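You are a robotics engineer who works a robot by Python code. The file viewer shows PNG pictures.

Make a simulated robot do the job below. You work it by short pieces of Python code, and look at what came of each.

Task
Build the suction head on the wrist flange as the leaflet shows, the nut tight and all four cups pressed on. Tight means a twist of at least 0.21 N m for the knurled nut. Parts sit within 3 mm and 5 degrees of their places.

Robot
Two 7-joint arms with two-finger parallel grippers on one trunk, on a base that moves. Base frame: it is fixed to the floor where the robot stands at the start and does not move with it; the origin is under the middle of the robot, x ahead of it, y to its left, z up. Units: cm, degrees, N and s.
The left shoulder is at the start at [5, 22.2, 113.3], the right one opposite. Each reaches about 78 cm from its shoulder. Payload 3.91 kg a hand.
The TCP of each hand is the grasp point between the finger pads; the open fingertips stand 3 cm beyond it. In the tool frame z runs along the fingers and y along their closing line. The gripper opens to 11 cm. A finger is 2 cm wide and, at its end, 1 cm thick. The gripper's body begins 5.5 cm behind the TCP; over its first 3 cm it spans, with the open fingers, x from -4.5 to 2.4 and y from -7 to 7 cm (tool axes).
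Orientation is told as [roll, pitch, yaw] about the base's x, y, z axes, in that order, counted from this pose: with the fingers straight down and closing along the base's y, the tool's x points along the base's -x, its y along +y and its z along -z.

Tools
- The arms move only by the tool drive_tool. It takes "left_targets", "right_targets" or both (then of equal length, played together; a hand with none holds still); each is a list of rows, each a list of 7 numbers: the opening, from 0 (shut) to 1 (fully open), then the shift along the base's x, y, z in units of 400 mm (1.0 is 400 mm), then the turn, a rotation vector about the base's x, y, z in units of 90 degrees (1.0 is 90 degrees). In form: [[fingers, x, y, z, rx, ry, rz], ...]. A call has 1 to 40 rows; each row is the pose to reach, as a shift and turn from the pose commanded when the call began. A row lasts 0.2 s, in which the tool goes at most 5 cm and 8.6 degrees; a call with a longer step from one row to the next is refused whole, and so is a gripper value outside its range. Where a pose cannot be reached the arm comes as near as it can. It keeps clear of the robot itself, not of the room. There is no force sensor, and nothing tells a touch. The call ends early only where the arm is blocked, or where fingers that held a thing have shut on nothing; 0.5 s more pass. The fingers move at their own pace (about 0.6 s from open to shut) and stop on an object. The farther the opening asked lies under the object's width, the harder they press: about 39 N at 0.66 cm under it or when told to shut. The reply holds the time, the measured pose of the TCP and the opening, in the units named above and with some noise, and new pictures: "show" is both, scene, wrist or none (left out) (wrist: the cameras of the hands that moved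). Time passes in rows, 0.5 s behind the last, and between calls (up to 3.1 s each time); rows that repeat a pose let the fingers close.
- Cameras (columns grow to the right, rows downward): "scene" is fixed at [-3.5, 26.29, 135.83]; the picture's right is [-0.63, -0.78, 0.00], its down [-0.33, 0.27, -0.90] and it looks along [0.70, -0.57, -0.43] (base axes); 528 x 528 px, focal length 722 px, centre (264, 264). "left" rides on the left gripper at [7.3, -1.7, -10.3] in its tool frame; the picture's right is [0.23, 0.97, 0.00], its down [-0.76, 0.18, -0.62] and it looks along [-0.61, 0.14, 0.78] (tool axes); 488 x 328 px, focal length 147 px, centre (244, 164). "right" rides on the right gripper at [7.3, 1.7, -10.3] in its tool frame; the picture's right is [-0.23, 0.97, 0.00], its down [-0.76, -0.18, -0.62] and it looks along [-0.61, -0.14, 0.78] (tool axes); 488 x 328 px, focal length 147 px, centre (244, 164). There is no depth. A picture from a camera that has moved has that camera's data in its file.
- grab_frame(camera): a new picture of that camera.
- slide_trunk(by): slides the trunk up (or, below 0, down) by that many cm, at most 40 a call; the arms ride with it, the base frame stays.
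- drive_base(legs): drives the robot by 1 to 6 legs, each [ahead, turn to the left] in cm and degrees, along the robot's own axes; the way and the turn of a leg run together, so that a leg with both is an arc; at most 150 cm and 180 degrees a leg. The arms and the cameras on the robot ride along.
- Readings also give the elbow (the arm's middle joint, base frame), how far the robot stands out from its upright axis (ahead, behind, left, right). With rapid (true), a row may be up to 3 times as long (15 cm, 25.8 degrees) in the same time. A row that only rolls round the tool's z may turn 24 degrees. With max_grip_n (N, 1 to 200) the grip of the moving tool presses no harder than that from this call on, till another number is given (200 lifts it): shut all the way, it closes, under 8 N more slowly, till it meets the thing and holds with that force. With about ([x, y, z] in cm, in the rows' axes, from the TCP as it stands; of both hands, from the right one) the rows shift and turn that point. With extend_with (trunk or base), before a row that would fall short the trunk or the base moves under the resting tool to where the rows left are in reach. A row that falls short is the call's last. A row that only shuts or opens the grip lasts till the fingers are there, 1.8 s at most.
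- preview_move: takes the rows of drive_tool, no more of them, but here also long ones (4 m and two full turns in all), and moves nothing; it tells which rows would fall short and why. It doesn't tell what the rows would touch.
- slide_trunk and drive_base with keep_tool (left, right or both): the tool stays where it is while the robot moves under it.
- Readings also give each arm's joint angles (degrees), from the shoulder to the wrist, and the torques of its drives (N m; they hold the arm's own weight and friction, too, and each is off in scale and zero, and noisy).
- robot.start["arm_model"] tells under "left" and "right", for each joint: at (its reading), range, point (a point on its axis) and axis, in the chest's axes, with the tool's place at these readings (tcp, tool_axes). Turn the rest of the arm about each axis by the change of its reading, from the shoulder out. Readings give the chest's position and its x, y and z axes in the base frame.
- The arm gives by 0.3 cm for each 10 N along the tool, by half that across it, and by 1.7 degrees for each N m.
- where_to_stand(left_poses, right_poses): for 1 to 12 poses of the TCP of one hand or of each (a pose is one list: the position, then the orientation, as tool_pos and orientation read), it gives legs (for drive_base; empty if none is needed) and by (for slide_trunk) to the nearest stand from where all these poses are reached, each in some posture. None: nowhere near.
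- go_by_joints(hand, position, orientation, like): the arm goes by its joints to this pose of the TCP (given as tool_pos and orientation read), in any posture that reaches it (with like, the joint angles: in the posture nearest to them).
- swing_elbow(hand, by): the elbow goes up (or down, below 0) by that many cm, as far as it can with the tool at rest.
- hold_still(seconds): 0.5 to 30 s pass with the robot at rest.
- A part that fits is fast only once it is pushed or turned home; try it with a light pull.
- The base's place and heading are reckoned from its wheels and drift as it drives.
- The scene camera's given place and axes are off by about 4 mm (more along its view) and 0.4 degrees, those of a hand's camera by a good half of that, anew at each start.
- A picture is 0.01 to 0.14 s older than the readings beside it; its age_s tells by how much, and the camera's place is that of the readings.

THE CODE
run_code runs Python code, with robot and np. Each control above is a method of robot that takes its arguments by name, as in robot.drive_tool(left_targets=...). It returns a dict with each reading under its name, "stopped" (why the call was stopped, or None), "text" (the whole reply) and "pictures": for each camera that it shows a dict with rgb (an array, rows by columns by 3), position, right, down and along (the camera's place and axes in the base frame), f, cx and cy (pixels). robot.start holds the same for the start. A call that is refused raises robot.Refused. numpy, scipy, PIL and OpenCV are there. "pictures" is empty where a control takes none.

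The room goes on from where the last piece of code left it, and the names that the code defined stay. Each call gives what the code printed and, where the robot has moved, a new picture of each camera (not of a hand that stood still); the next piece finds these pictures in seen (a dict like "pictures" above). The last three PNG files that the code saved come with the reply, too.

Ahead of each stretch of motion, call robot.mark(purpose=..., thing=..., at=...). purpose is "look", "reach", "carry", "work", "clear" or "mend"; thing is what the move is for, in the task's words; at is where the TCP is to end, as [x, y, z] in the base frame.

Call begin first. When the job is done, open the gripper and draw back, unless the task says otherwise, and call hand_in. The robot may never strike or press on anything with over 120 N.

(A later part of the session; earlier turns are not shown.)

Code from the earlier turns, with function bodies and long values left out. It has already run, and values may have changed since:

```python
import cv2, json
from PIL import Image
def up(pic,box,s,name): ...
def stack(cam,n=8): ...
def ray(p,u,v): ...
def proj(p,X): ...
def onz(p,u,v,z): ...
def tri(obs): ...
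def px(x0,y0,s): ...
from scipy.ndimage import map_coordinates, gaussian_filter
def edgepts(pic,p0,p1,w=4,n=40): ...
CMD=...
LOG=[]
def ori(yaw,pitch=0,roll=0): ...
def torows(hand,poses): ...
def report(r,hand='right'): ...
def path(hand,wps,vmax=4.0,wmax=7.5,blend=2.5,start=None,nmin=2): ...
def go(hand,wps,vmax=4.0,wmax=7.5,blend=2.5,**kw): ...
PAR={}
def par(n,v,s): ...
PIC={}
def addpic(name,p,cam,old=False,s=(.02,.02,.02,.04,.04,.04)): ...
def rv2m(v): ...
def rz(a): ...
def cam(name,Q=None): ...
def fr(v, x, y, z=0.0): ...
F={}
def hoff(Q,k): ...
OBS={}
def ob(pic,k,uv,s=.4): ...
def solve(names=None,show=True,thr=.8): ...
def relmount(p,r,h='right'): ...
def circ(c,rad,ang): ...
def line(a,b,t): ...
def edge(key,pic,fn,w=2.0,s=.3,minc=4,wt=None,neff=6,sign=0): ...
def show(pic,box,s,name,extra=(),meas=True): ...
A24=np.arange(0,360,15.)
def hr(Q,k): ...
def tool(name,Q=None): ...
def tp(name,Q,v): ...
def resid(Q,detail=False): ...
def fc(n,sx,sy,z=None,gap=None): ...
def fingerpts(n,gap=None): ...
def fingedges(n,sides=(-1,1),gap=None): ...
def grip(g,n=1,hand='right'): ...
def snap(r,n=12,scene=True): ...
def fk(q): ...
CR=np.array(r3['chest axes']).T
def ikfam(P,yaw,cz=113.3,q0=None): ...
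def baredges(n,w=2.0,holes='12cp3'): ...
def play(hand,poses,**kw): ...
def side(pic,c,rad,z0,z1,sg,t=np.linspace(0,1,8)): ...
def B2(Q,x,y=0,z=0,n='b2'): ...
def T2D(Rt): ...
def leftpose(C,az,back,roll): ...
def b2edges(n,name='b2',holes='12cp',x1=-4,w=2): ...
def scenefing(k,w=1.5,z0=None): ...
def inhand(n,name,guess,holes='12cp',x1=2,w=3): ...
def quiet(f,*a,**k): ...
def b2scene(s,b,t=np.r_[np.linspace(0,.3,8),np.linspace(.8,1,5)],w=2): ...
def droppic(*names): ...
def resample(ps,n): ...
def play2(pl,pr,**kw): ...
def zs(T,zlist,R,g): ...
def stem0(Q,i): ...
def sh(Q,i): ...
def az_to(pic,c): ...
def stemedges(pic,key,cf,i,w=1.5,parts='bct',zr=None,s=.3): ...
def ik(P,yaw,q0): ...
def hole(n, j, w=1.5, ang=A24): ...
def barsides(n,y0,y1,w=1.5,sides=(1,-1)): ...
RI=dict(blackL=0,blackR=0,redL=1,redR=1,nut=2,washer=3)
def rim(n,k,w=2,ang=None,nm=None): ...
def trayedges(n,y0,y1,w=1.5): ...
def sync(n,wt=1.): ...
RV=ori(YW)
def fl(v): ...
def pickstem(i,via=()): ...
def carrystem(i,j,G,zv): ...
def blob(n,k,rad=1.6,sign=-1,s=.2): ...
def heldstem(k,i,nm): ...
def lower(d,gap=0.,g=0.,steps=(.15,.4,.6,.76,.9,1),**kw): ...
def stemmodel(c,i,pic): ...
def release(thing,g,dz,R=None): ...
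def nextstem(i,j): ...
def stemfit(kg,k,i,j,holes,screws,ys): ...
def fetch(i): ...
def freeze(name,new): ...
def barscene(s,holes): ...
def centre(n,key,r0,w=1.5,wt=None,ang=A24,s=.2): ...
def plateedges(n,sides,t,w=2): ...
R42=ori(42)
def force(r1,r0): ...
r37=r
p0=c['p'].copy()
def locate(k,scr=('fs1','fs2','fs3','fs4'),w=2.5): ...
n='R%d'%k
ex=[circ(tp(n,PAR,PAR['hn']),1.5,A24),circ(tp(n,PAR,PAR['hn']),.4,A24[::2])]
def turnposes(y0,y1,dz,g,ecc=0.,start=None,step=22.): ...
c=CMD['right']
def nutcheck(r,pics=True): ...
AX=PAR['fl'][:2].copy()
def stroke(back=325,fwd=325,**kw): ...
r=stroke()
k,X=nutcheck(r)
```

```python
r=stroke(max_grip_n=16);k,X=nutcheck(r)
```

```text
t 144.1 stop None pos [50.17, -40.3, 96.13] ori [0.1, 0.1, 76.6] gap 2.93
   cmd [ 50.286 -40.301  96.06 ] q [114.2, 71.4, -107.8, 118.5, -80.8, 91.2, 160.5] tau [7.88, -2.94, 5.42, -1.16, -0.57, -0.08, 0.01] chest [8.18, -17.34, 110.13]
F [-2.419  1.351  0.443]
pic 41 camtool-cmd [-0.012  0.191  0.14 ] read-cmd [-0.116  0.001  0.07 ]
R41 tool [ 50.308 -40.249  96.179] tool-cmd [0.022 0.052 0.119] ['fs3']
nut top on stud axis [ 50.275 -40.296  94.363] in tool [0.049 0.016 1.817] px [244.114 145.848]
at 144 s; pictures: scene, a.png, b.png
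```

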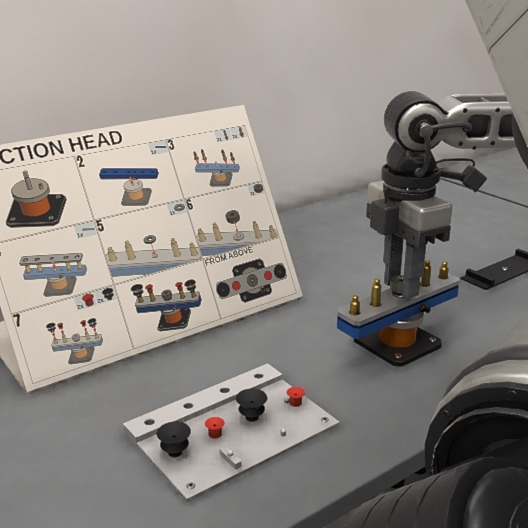

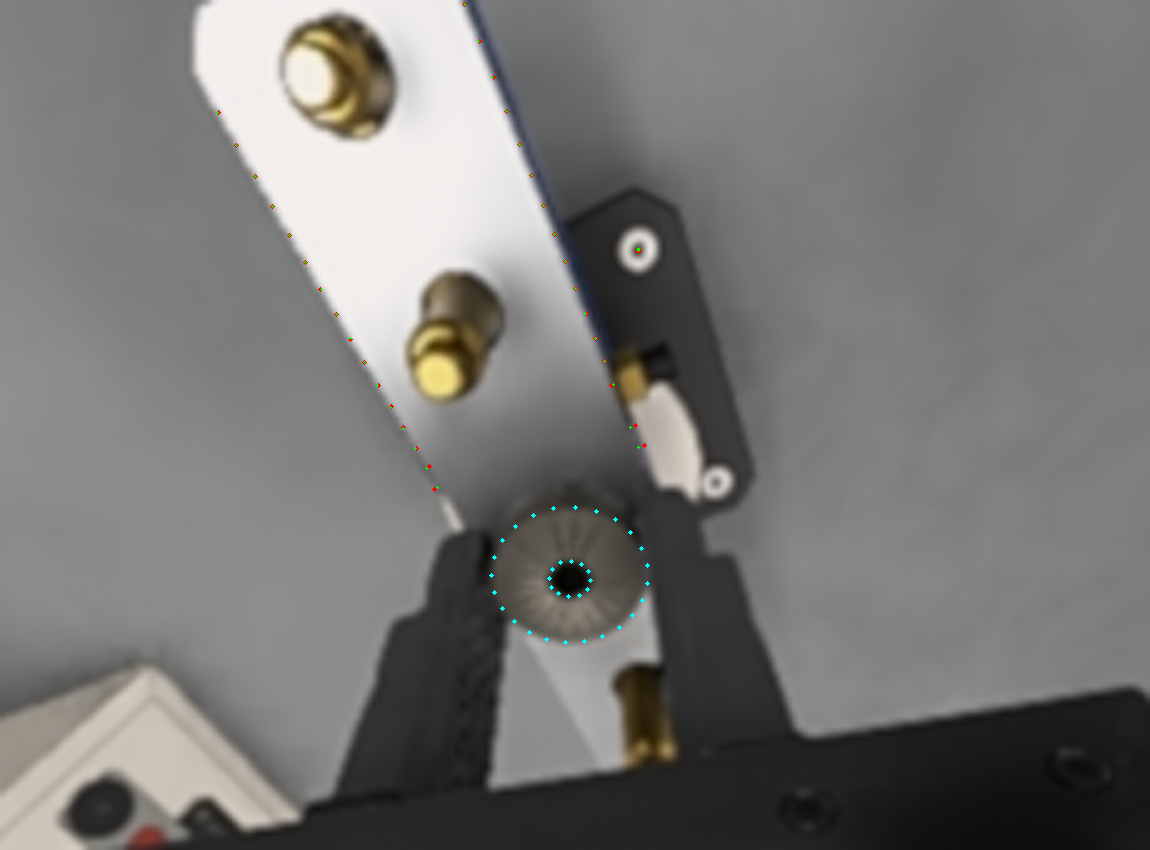

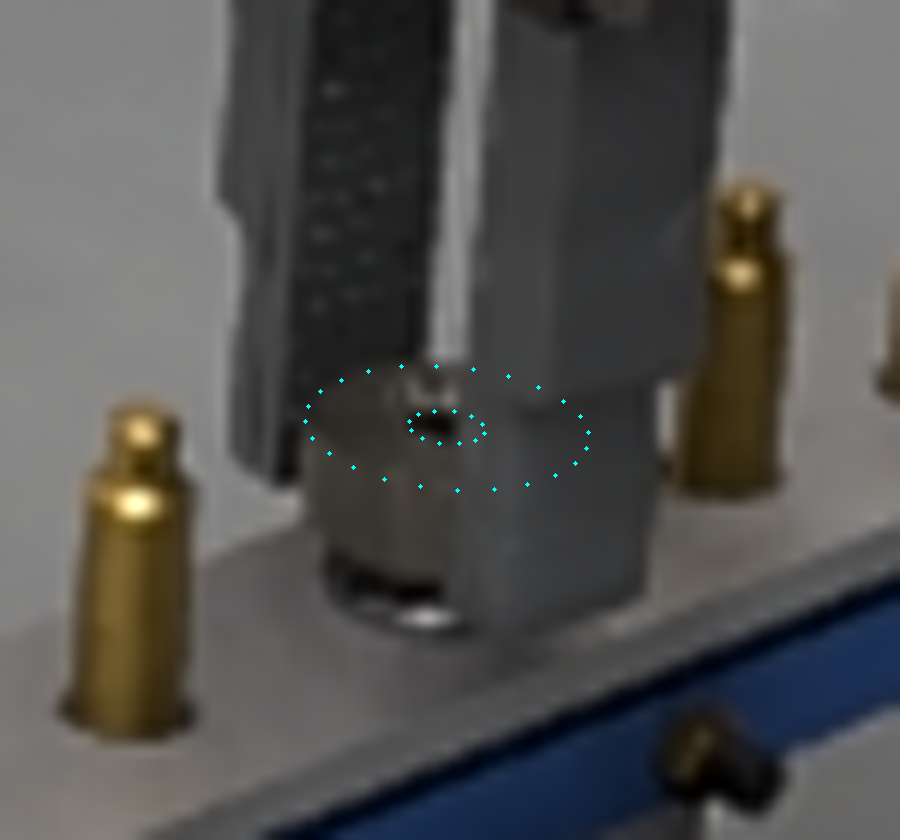

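```python
r=stroke();k,X=nutcheck(r)
if abs(r['right_joint torques'][6])<.1 and X[2]<94.31:
    r=stroke();k,X=nutcheck(r)
```

```text
t 152.3 stop None pos [50.28, -40.2, 95.97] ori [0.3, 0.0, 76.7] gap 2.95
   cmd [ 50.286 -40.301  95.947] q [116.5, 71.1, -110.3, 118.3, -80.0, 90.5, 160.3] tau [7.94, -4.07, 5.64, -1.14, -0.41, -0.49, -0.01] chest [8.11, -17.44, 109.93]
F [-2.879 -0.649  0.672]
pic 42 camtool-cmd [0.003 0.146 0.234] read-cmd [-0.006  0.101  0.023]
R42 tool [ 50.318 -40.222  96.074] tool-cmd [0.032 0.079 0.127] ['fs3']
nut top on stud axis [ 50.277 -40.297  94.365] in tool [0.082 0.014 1.71 ] px [244.014 146.148]
at 152 s; pictures: scene, a.png, b.png
```

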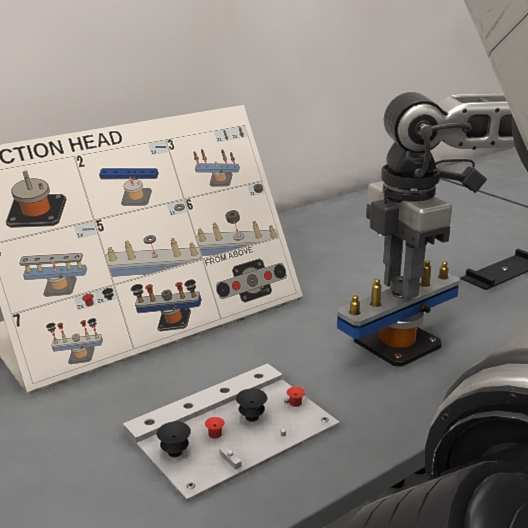

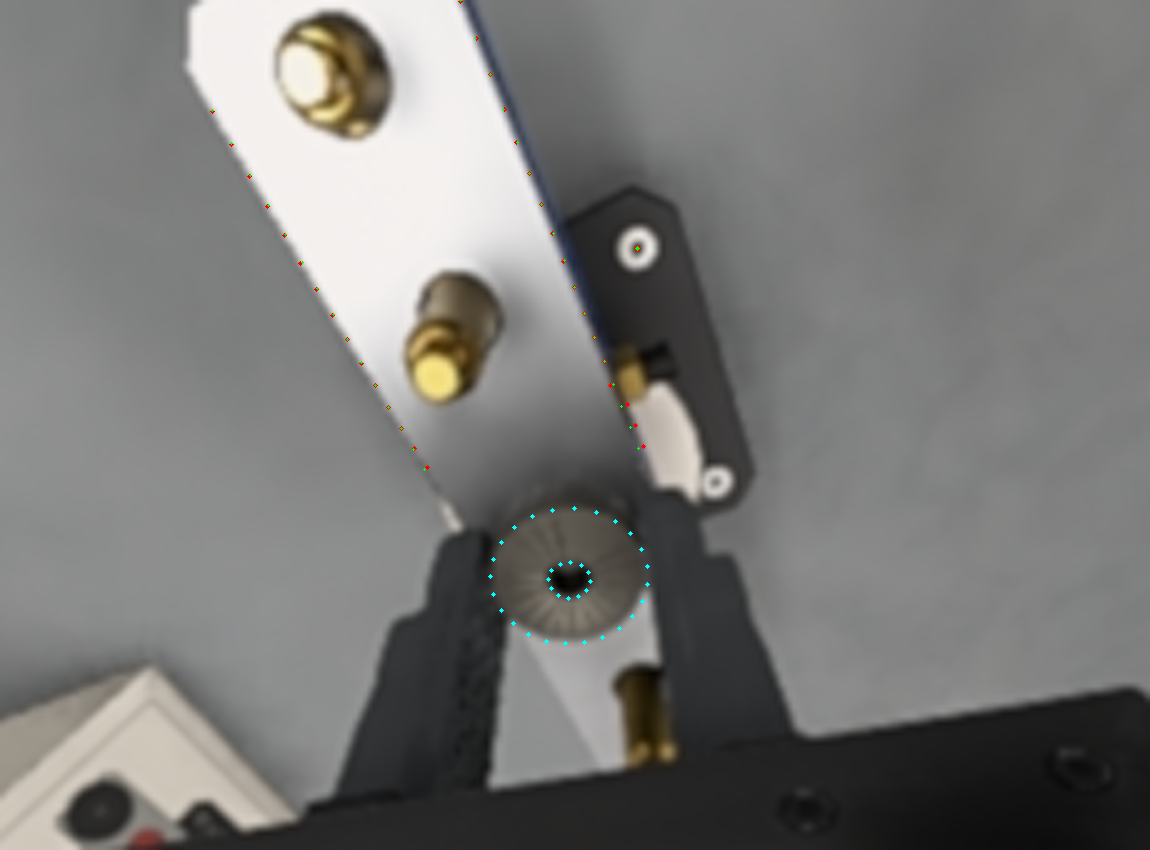

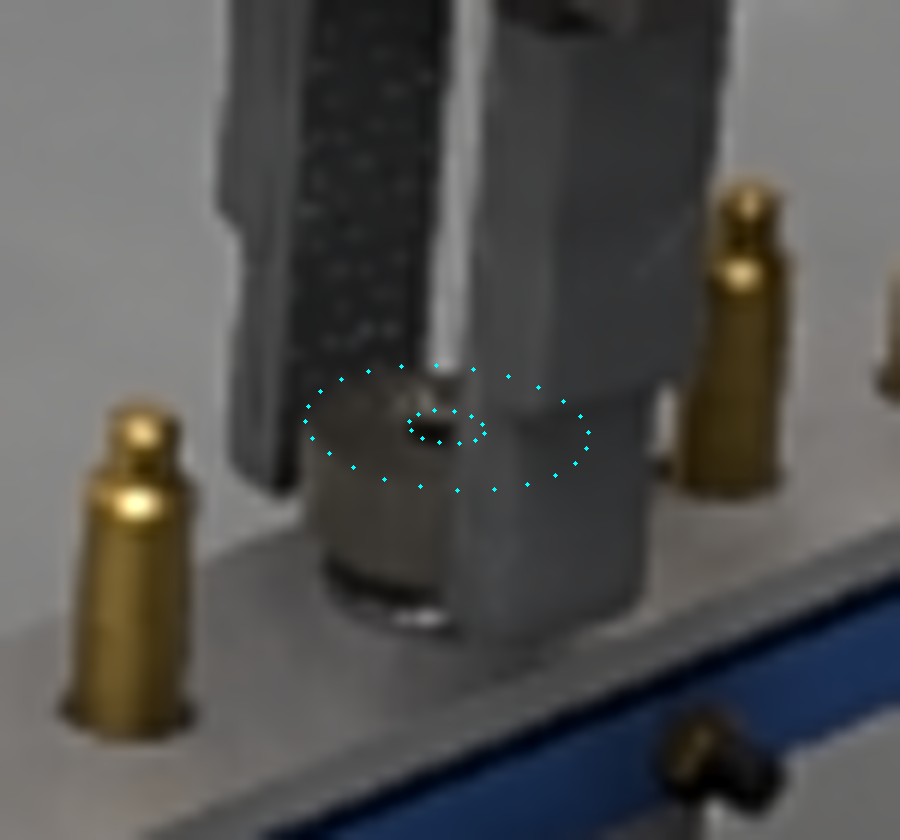

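```python
r=stroke();k,X=nutcheck(r)
def strip(ks,box,s,name,pre='S'):
    x0,y0,x1,y1=box
    Image.fromarray(np.clip(np.hstack([cv2.resize(np.ascontiguousarray(PIC[pre+'%d'%j]['p']['rgb'][y0:y1,x0:x1]),None,fx=s,fy=s,interpolation=cv2.INTER_CUBIC) for j in ks])*1.5,0,255).astype(np.uint8)).save(name)
strip(range(39,k+1),(386,270,406,302),15,'b.png')
```

```text
t 160.7 stop None pos [50.16, -40.24, 95.93] ori [0.1, -0.1, 77.1] gap 2.86
   cmd [ 50.286 -40.301  95.834] q [115.1, 71.4, -109.0, 118.6, -80.8, 90.7, 160.0] tau [7.95, -4.31, 5.47, -1.16, -0.15, -0.58, 0.24] chest [8.09, -17.49, 110.02]
F [-2.226 -1.553  1.006]
pic 43 camtool-cmd [-0.008  0.06   0.08 ] read-cmd [-0.126  0.061  0.096]
R43 tool [ 50.287 -40.29   95.945] tool-cmd [0.001 0.011 0.111] ['fs3']
nut top on stud axis [ 50.275 -40.296  94.336] in tool [0.01  0.007 1.609] px [244.114 147.348]
at 161 s; pictures: scene, a.png, b.png
```

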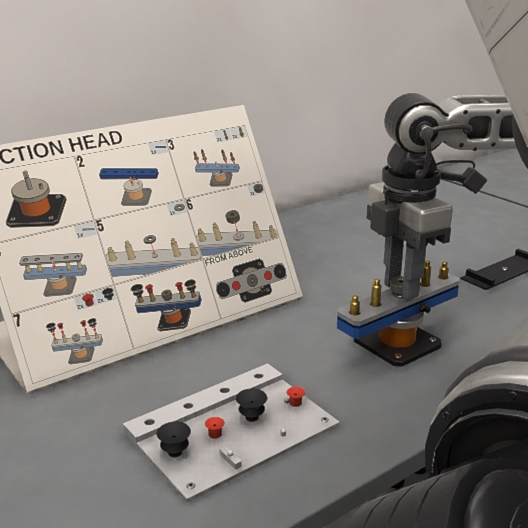

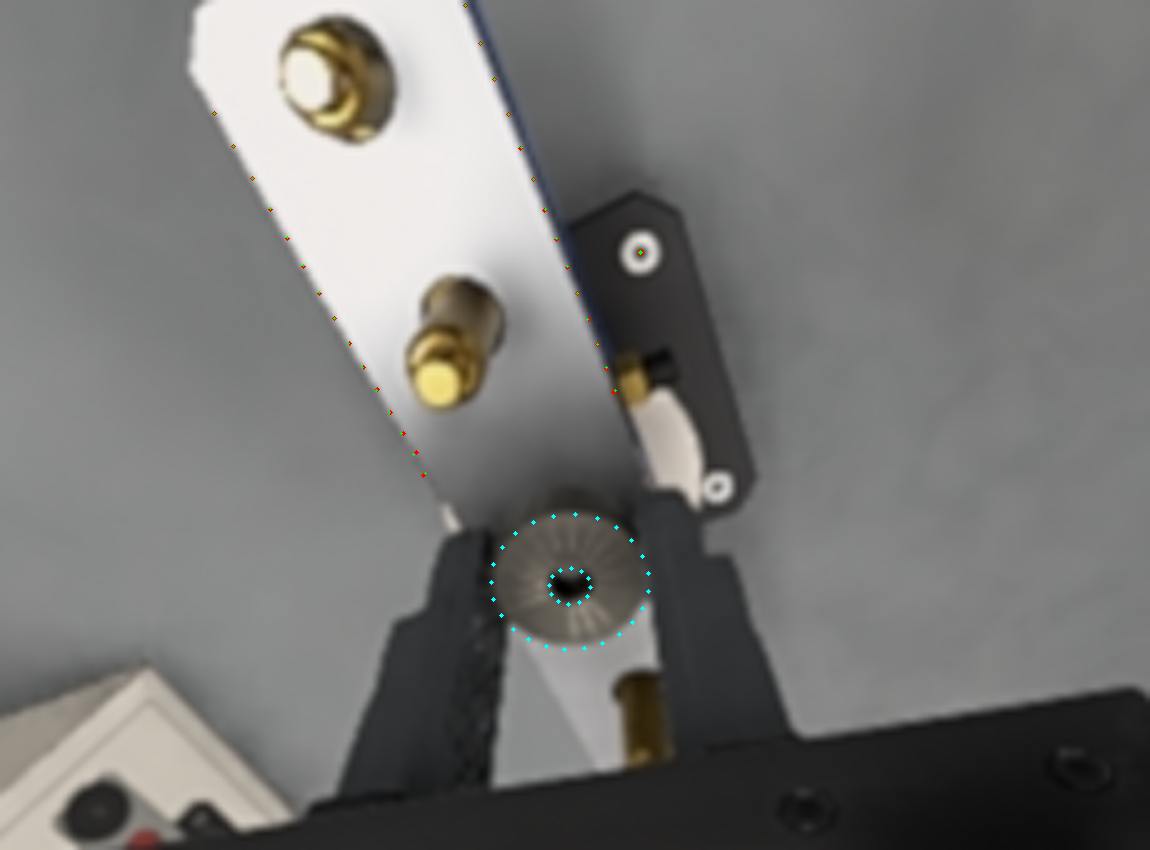

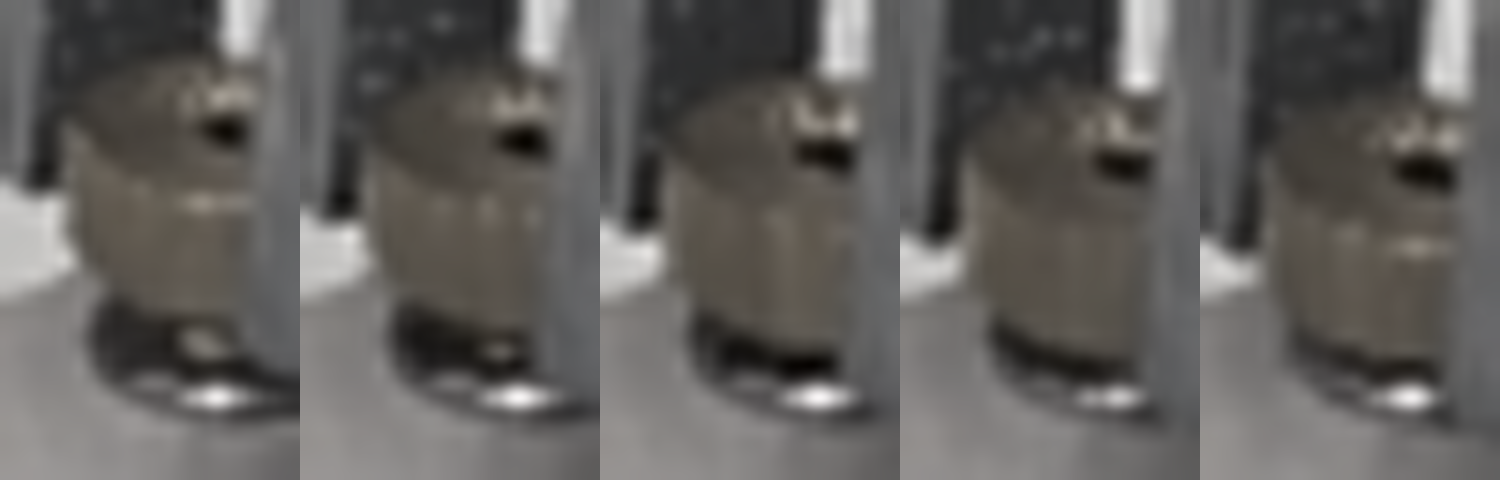

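```python
c=CMD['right']
robot.mark(purpose='work',thing='knurled nut (tighten)',at=fl(c['p']))
r=play('right',[(c['p'],c['R']*ori(a),0.) for a in (-.5,-2,-4.5,-7,-9)],max_grip_n=27)
k=snap(r);strip([42,43,k],(222,120,268,166),10,'a.png','R')
```

```text
t 162.1 stop None pos [50.19, -40.21, 95.93] ori [0.2, 0.2, 68.3] gap 2.9
   cmd [ 50.286 -40.301  95.834] q [114.8, 71.3, -108.7, 118.3, -80.6, 90.8, 168.6] tau [8.29, -3.89, 5.52, -1.59, -0.52, -0.61, 0.29] chest [8.07, -17.48, 110.02]
pic 44 camtool-cmd [-0.092  0.062  0.08 ] read-cmd [-0.096  0.091  0.096]
at 162 s; pictures: scene, right, a.png
```

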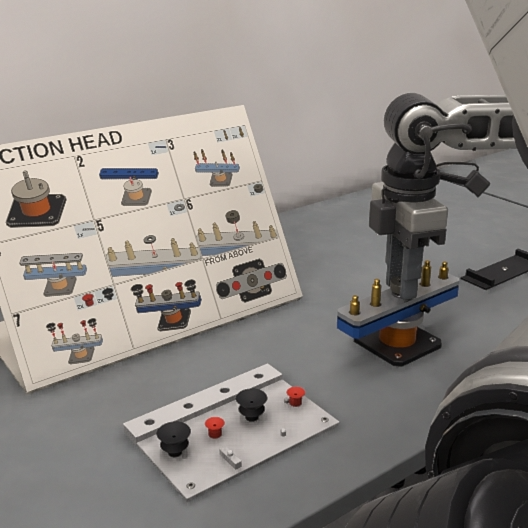

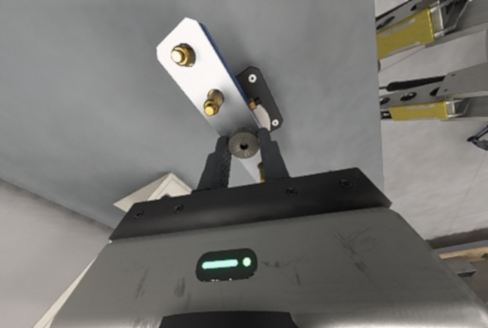

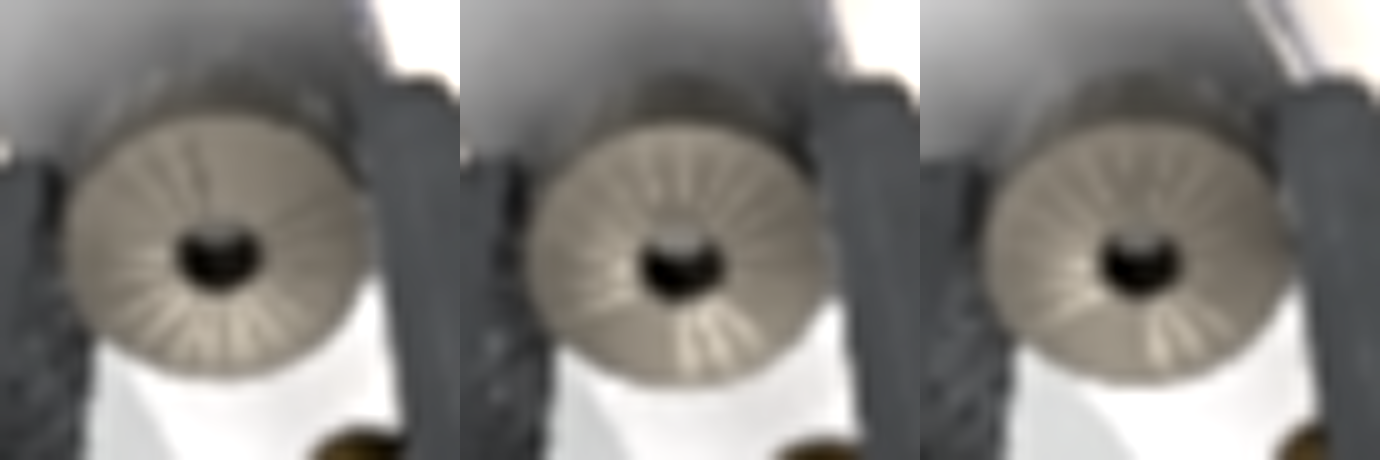

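```python
c=CMD['right'];s0=dict(c,g=.35)
ps=[(c['p'],c['R'],.35)]+turnposes(0,110,[0,0,.1],.35,start=s0,step=23.5)
p_,R_,_=ps[-1]
ps+=[(p_,R_,0.)]+[(p_,R_*ori(a),0.) for a in (-3,-8,-14,-19,-22)]
robot.mark(purpose='work',thing='knurled nut (tighten)',at=fl(p_))
r=play('right',ps)
k=snap(r);print(CMD['right']['R'].as_euler('xyz',degrees=True))
for uv in [(173,577),(235,556),(318,712),(375,685)]: print(onz(cam('S'),*px(200,385,9)(*uv),86.34))
up(PIC['S%d'%k]['p'],(325,235,475,365),8,'b.png')
print({k_:PAR[k_] for k_ in RI},PAR['tray'])
```

```text
t 166.1 stop None pos [50.26, -40.19, 95.94] ori [0.3, -0.1, 155.7] gap 2.83
   cmd [ 50.286 -40.301  95.934] q [112.9, 71.5, -106.2, 118.2, -81.0, 91.9, 81.2] tau [7.66, -4.45, 5.37, -0.15, 0.43, -0.63, 0.0] chest [8.12, -17.28, 109.97]
pic 45 camtool-cmd [0.132 0.006 0.095] read-cmd [-0.026  0.111  0.006]
[  0.   0. 156.]
[46.674 -8.157 86.34 ]
[46.512 -8.936 86.34 ]
[43.748 -8.05  86.34 ]
[43.695 -8.824 86.34 ]
{'blackL': array([49.98 , -4.787, 88.267]), 'blackR': array([ 49.511, -14.769,  88.241]), 'redL': array([49.762, -9.845, 87.017]), 'redR': array([ 48.403, -20.402,  87.021]), 'nut': array([ 44.961, -15.568,  87.037]), 'washer': array([45.297, -8.556, 86.575])} [ 49.873 -12.271  85.494  -2.651]
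at 166 s; pictures: scene, right, b.png
```

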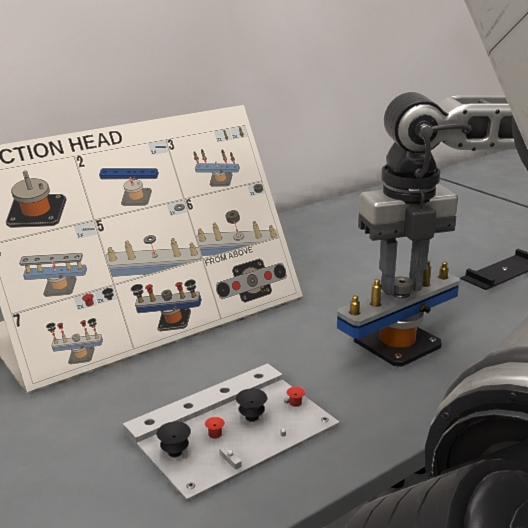

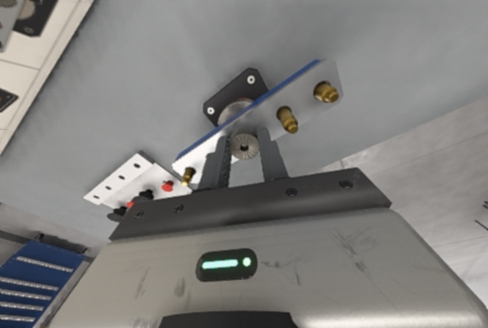

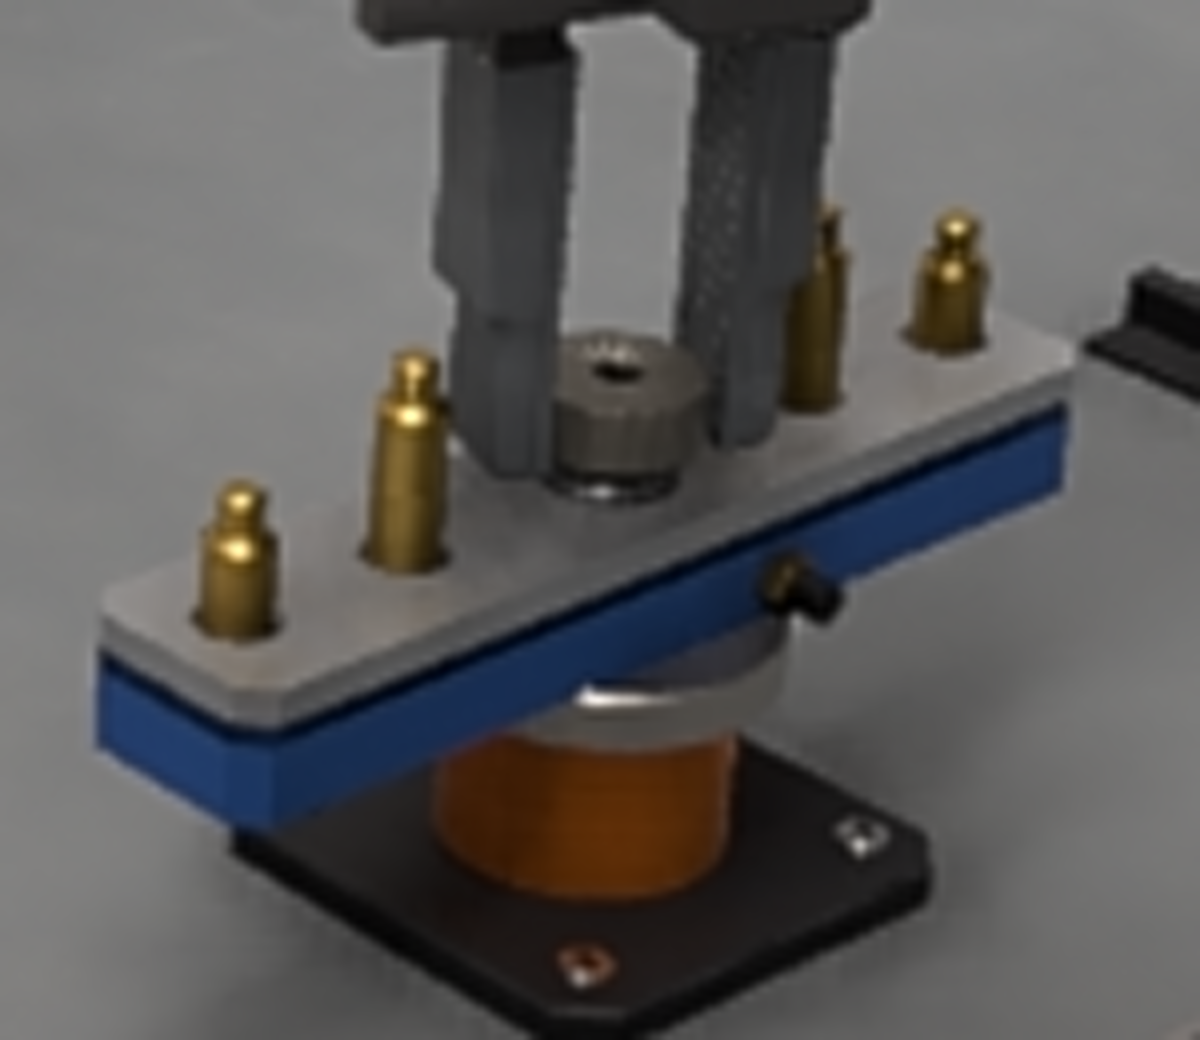

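```python
locate(44);locate(45)
PIC['R45']['p']['rgb']=stack('right',40)['rgb']
def face(n,zt,N=300):
    C=cam(n);a=np.linspace(-1.7,1.7,N);Xg,Yg=np.meshgrid(a,-a)
    P_=np.stack([PAR['fl'][0]+Xg,PAR['fl'][1]+Yg,zt+0*Xg],-1);uv=proj(C,P_)
    g=map_coordinates(C['rgb'].mean(2),[uv[...,1]-.5,uv[...,0]-.5],order=3)
    return np.clip(128+(g-gaussian_filter(g,25))*7,0,255)
ZT={39:94.61,40:94.5,41:94.39,42:94.27,43:94.2,44:94.2,45:94.2}
ims=[face('R%d'%j,z) for j,z in ZT.items()]+[np.zeros((300,300))]
Image.fromarray(np.vstack([np.hstack(ims[:4]),np.hstack(ims[4:])]).astype(np.uint8)).save('a.png')
for h,c_,rr in LOG[-8:]: print(rr['right_finger_gap'],rr['right_joint angles'][6],rr['right_joint torques'][6],rr['right_orientation'],c_['R'].as_euler('xyz',degrees=True)[2])
```

```text
R44 tool [ 50.316 -40.257  95.951] tool-cmd [0.031 0.044 0.117] ['fs3']
R45 tool [ 50.406 -40.33   96.012] tool-cmd [ 0.121 -0.029  0.077] ['fs1', 'fs4']
2.9 -164.6 -0.06 [0.1, -0.1, 41.9] 42.0
2.9 160.5 0.02 [0.1, -0.1, 76.6] 77.00000000000004
2.9 160.4 0.01 [0.1, -0.2, 76.7] 77.00000000000004
2.93 160.5 0.01 [0.1, 0.1, 76.6] 77.00000000000004
2.95 160.3 -0.01 [0.3, 0.0, 76.7] 77.00000000000004
2.86 160.0 0.24 [0.1, -0.1, 77.1] 77.00000000000004
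2.9 168.6 0.29 [0.2, 0.2, 68.3] 68.00000000000004
2.83 81.2 0.0 [0.3, -0.1, 155.7] 156.00000000000003
at 166 s; pictures: a.png
```

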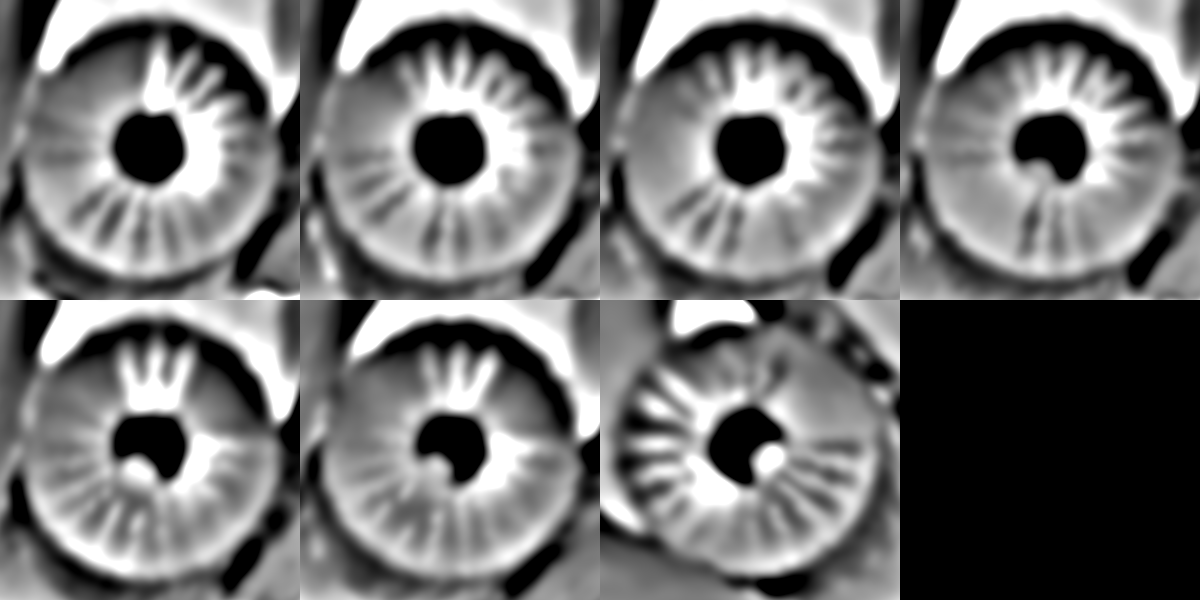

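```python
c=CMD['right']
robot.mark(purpose='work',thing='knurled nut (tighten, check the twist)',at=fl(c['p']))
r=play('right',[(c['p'],c['R']*ori(a),0.) for a in (-1.5,-4,-6)])
k=snap(r,30);locate(k);print(CMD['right']['R'].as_euler('xyz',degrees=True))
ims=[face('R%d'%j,94.2) for j in (43,44,45,k)]
Image.fromarray(np.hstack(ims).astype(np.uint8)).save('a.png')
def prof(n,zt=94.2):
    C=cam(n);a=np.arange(0,360,.5);out=[]
    for rr in np.linspace(.7,1.25,12):
        uv=proj(C,circ(np.r_[PAR['fl'][:2],zt],rr,a));out.append(map_coordinates(C['rgb'].mean(2),[uv[:,1]-.5,uv[:,0]-.5],order=3))
    g=np.array(out);return g-gaussian_filter(g,(0,16),mode='wrap')
im=np.vstack([cv2.resize(np.clip(128+12*np.roll(prof('R%d'%j),180,1),0,255),None,fx=2,fy=8) for j in (43,44,45,k)])
Image.fromarray(im.astype(np.uint8)).save('b.png')
```

```text
t 167.1 stop None pos [50.24, -40.2, 95.93] ori [0.3, 0.0, 150.6] gap 2.8
   cmd [ 50.286 -40.301  95.934] q [114.4, 71.4, -108.1, 118.4, -81.0, 91.2, 86.5] tau [8.1, -3.7, 5.39, -0.36, 0.14, -0.73, 0.3] chest [8.14, -17.47, 110.02]
pic 46 camtool-cmd [ 0.098 -0.078  0.135] read-cmd [-0.046  0.101 -0.004]
R46 tool [ 50.423 -40.362  96.055] tool-cmd [ 0.137 -0.061  0.121] ['fs1', 'fs4']
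[  0.   0. 150.]
at 167 s; pictures: scene, right, a.png, b.png
```

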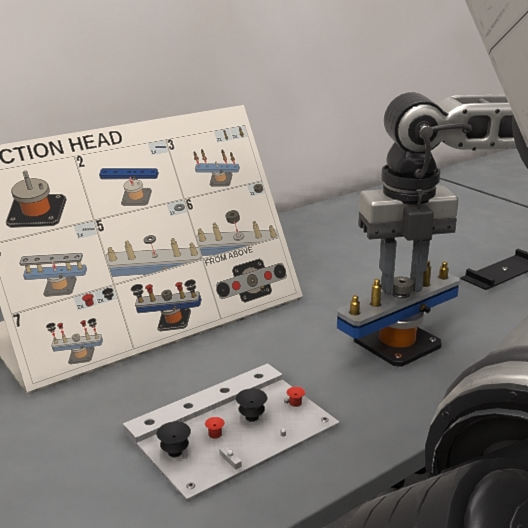

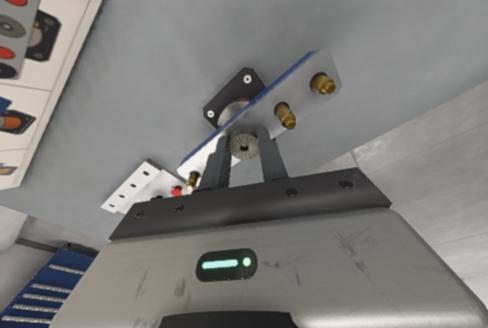

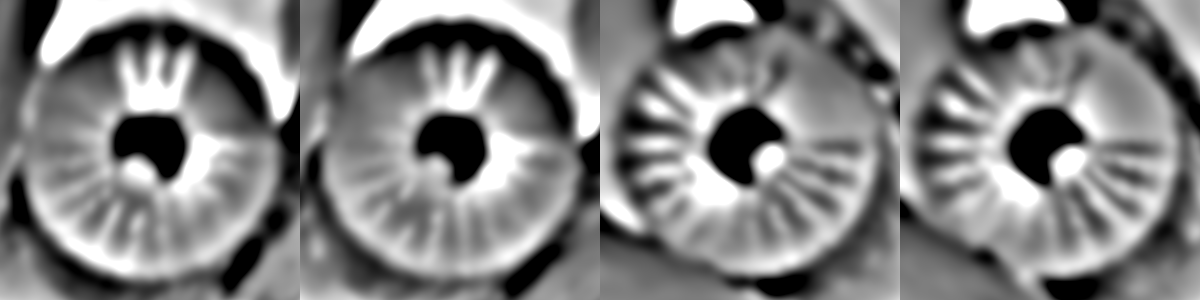

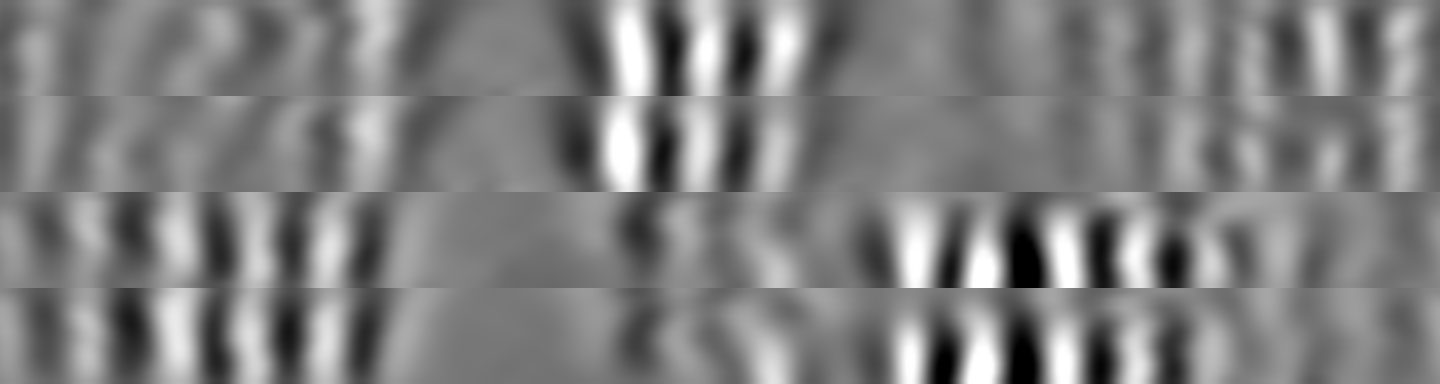

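```python
c=CMD['right'];c['p']=c['p']+[.02,.02,.06]
r=release('knurled nut',.36,4.6,c['R']*ori(20))
c=CMD['right']
G=np.r_[PAR['blackR'][:2],89.45]
robot.mark(purpose='reach',thing='black cup',at=fl(G))
r=go('right',[(c['p']+[0,5,.6],c['R']*ori(18),.4),(np.r_[G[:2],96.5],RV,.41),(G,RV,.41)],blend=4,wmax=8.3,max_grip_n=200)
k=snap(r);n='R%d'%k
for w in (3,1.3):
    rim(n,'redL',w);rim(n,'blackL',w,np.arange(0,360,12.));rim(n,'blackR',w,np.arange(150,211,10.));trayedges(n,8,1,w);scenefing(k,w,0.5);quiet(solve,['n_'+n])
print('cup in tool',tool(n)[1].T@(PAR['blackR']-tool(n)[0]),tool(n)[0]-PIC[n]['cmd']['p'])
show(n,(150,0,350,200),5,'a.png',[fingerpts(n),PAR['blackR']]);show('S%d'%k,(205,350,305,440),9,'b.png',[fingerpts(n)]);up(PIC['S%d'%k]['p'],(325,235,475,365),8,'c.png')
```

```text
t 169.4 stop None pos [50.34, -40.11, 100.61] ori [-0.1, 0.2, 169.6] gap 4.0
   cmd [ 50.306 -40.281 100.594] q [117.7, 70.2, -103.0, 116.1, -76.0, 97.6, 67.3] tau [8.4, -4.26, 5.08, -0.61, -0.03, -0.06, 0.03] chest [8.15, -17.45, 110.02]
t 173.1 stop None pos [49.45, -14.69, 89.57] ori [-0.1, 0.0, -92.8] gap 4.59
   cmd [ 49.511 -14.769  89.45 ] q [98.4, 23.9, -102.7, 102.3, -84.3, 79.4, 0.9] tau [12.38, 0.23, 5.42, 0.03, -0.11, -0.14, 0.02] chest [8.11, -17.23, 109.99]
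pic 47 camtool-cmd [0.005 0.121 0.147] read-cmd [-0.061  0.079  0.12 ]
cup in tool [-0.084 -0.031  1.345] [0.037 0.081 0.136]
at 173 s; pictures: scene, right, a.png, b.png, c.png
```

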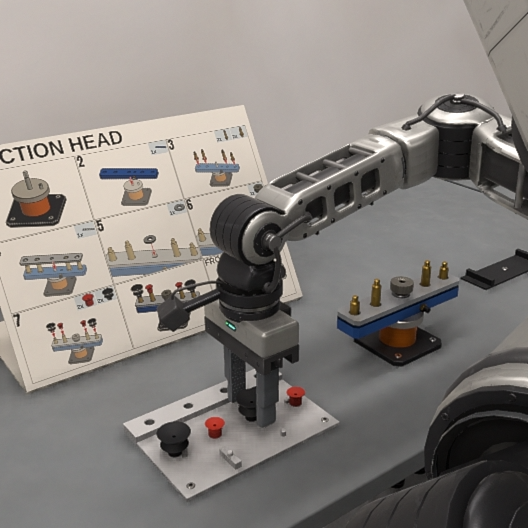

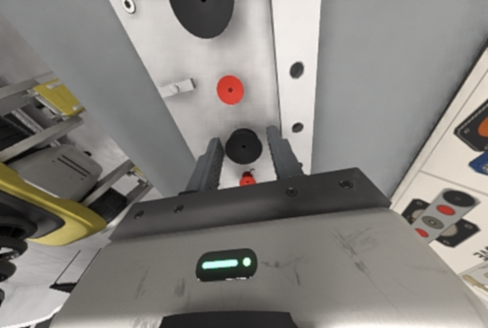

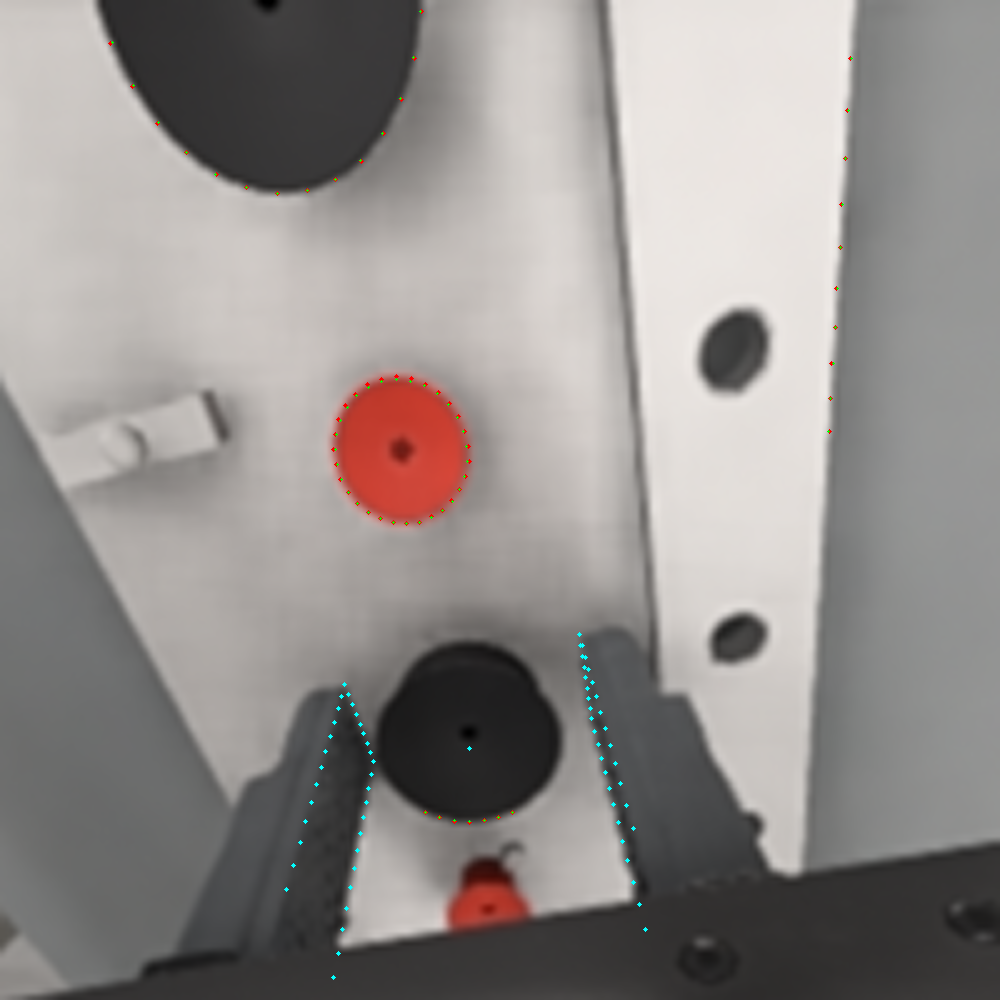

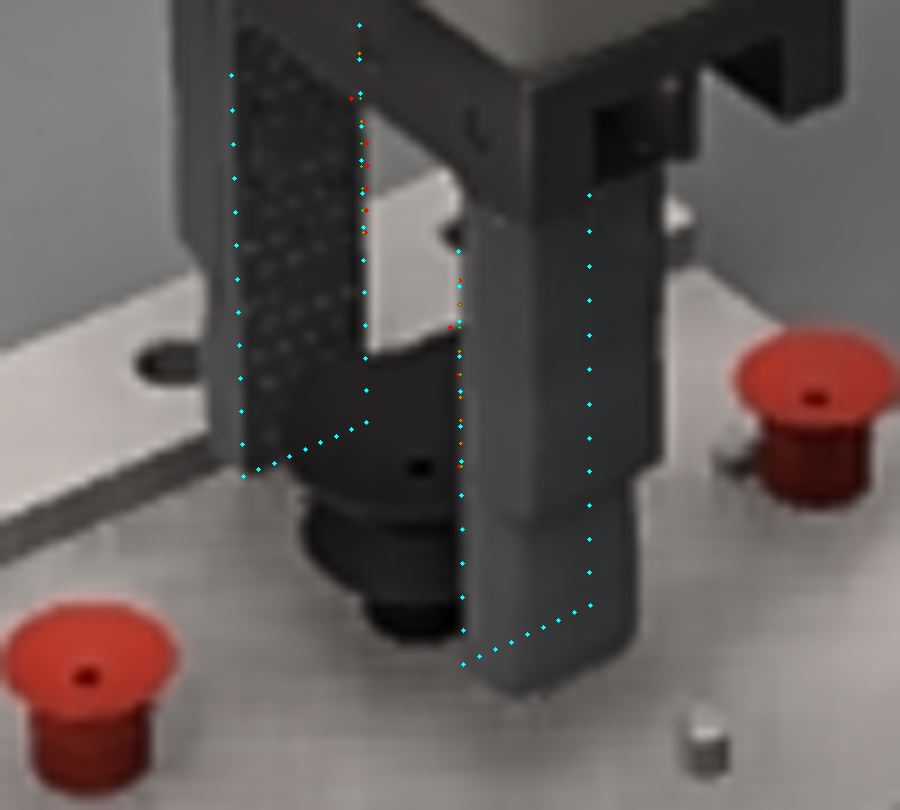

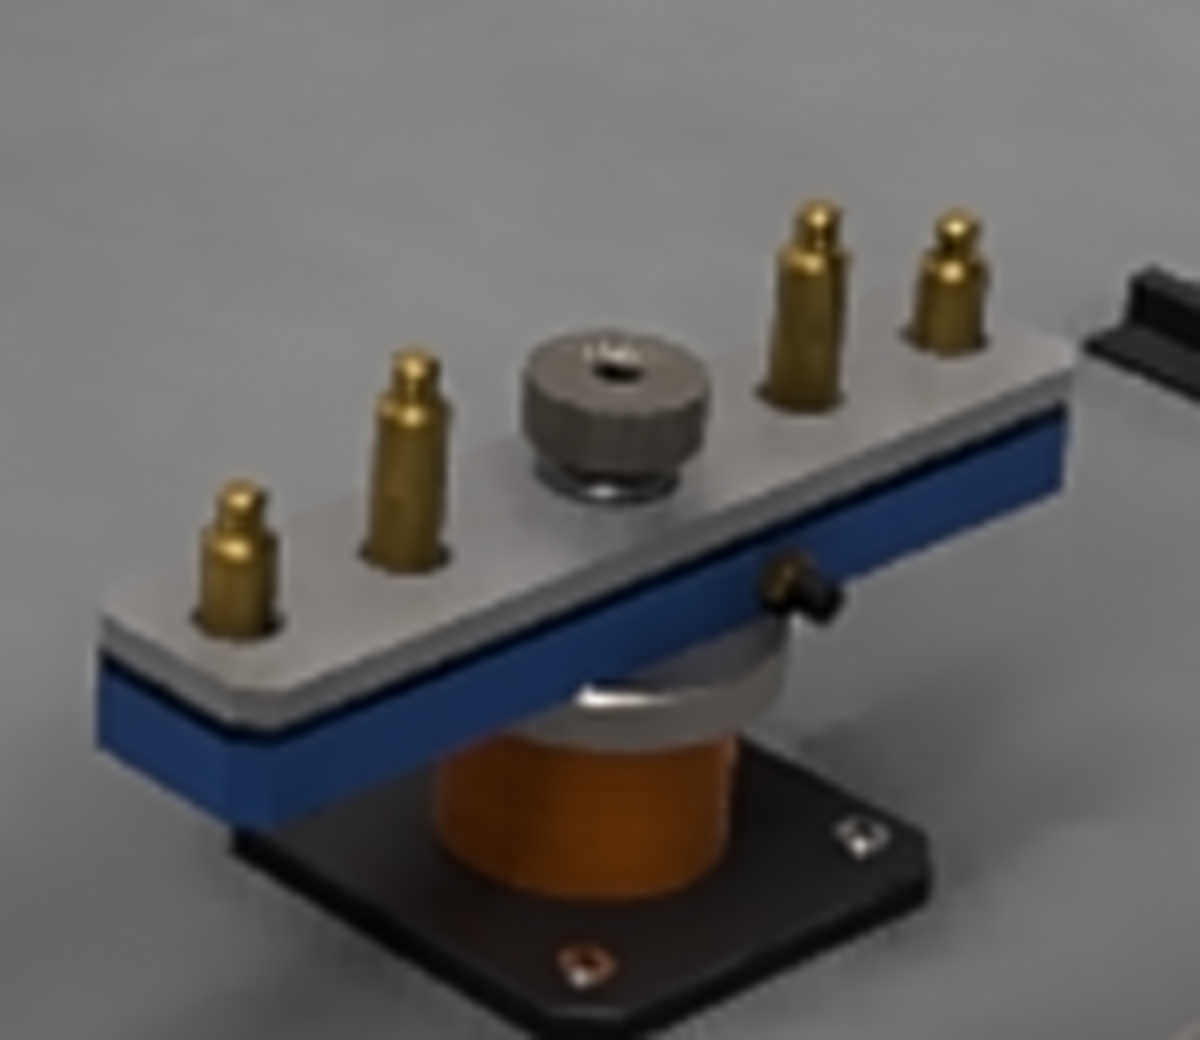

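```python
c=CMD['right'];G=c['p'].copy()
r=play('right',[(G,RV,0.)])
kg=snap(r,8)
def carrycup(name,i,hb):
    c=CMD['right'];G=c['p'].copy();top=F['top%d'%i](PAR)
    robot.mark(purpose='carry',thing=name,at=fl(top+[0,0,hb-.8]))
    zv=97.8+hb
    return play('right',[(G+[0,0,.6],RV,0.)]+path('right',[(np.r_[G[:2],zv-2.5],RV,0),(np.r_[top[:2],zv+.5],RV,0),(top+[0,0,hb+.7],RV,0)],blend=3.5,start=dict(p=G+[0,0,.6],R=RV,g=0)))
up(PIC['R%d'%kg]['p'],(200,100,290,185),8,'c.png')
if 3.2<r['right_finger_gap']<3.7:
    CMD['right']['p']=CMD['right']['p']+[.03,.05,.08]
    r=carrycup('black cup',4,4.1)
    k=snap(r);n='R%d'%k
    ex=[circ(tp(n,PAR,[-.08,0,1.345]),1.75,A24),circ(tp(n,PAR,[-.08,0,4.1]),.72,A24[::2])]+[F['top%d'%i](PAR) for i in (1,2,3,4)]
    show(n,(170,0,320,190),6,'a.png',ex);show('S%d'%k,(405,220,475,290),14,'b.png',ex)
```

```text
t 173.9 stop None pos [49.45, -14.72, 89.54] ori [0.0, 0.0, -92.8] gap 3.39
   cmd [ 49.511 -14.769  89.45 ] q [98.3, 24.0, -102.7, 102.3, -84.4, 79.4, 0.9] tau [12.2, 0.24, 5.43, -0.25, -0.04, -0.1, -0.05] chest [8.11, -17.23, 109.99]
pic 48 camtool-cmd [0.007 0.093 0.123] read-cmd [-0.061  0.049  0.09 ]
t 177.3 stop None pos [49.8, -48.45, 99.33] ori [-0.1, 0.0, -92.7] gap 3.39
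   cmd [ 49.893 -48.485  99.43 ] q [108.7, 83.6, -93.5, 114.6, -81.7, 102.9, -44.3] tau [6.45, -2.77, 5.04, -0.11, -0.02, -0.16, 0.03] chest [8.19, -17.38, 110.08]
pic 49 camtool-cmd [-0.046  0.101  0.032] read-cmd [-0.093  0.035 -0.1  ]
at 177 s; pictures: scene, right, c.png, a.png, b.png
```

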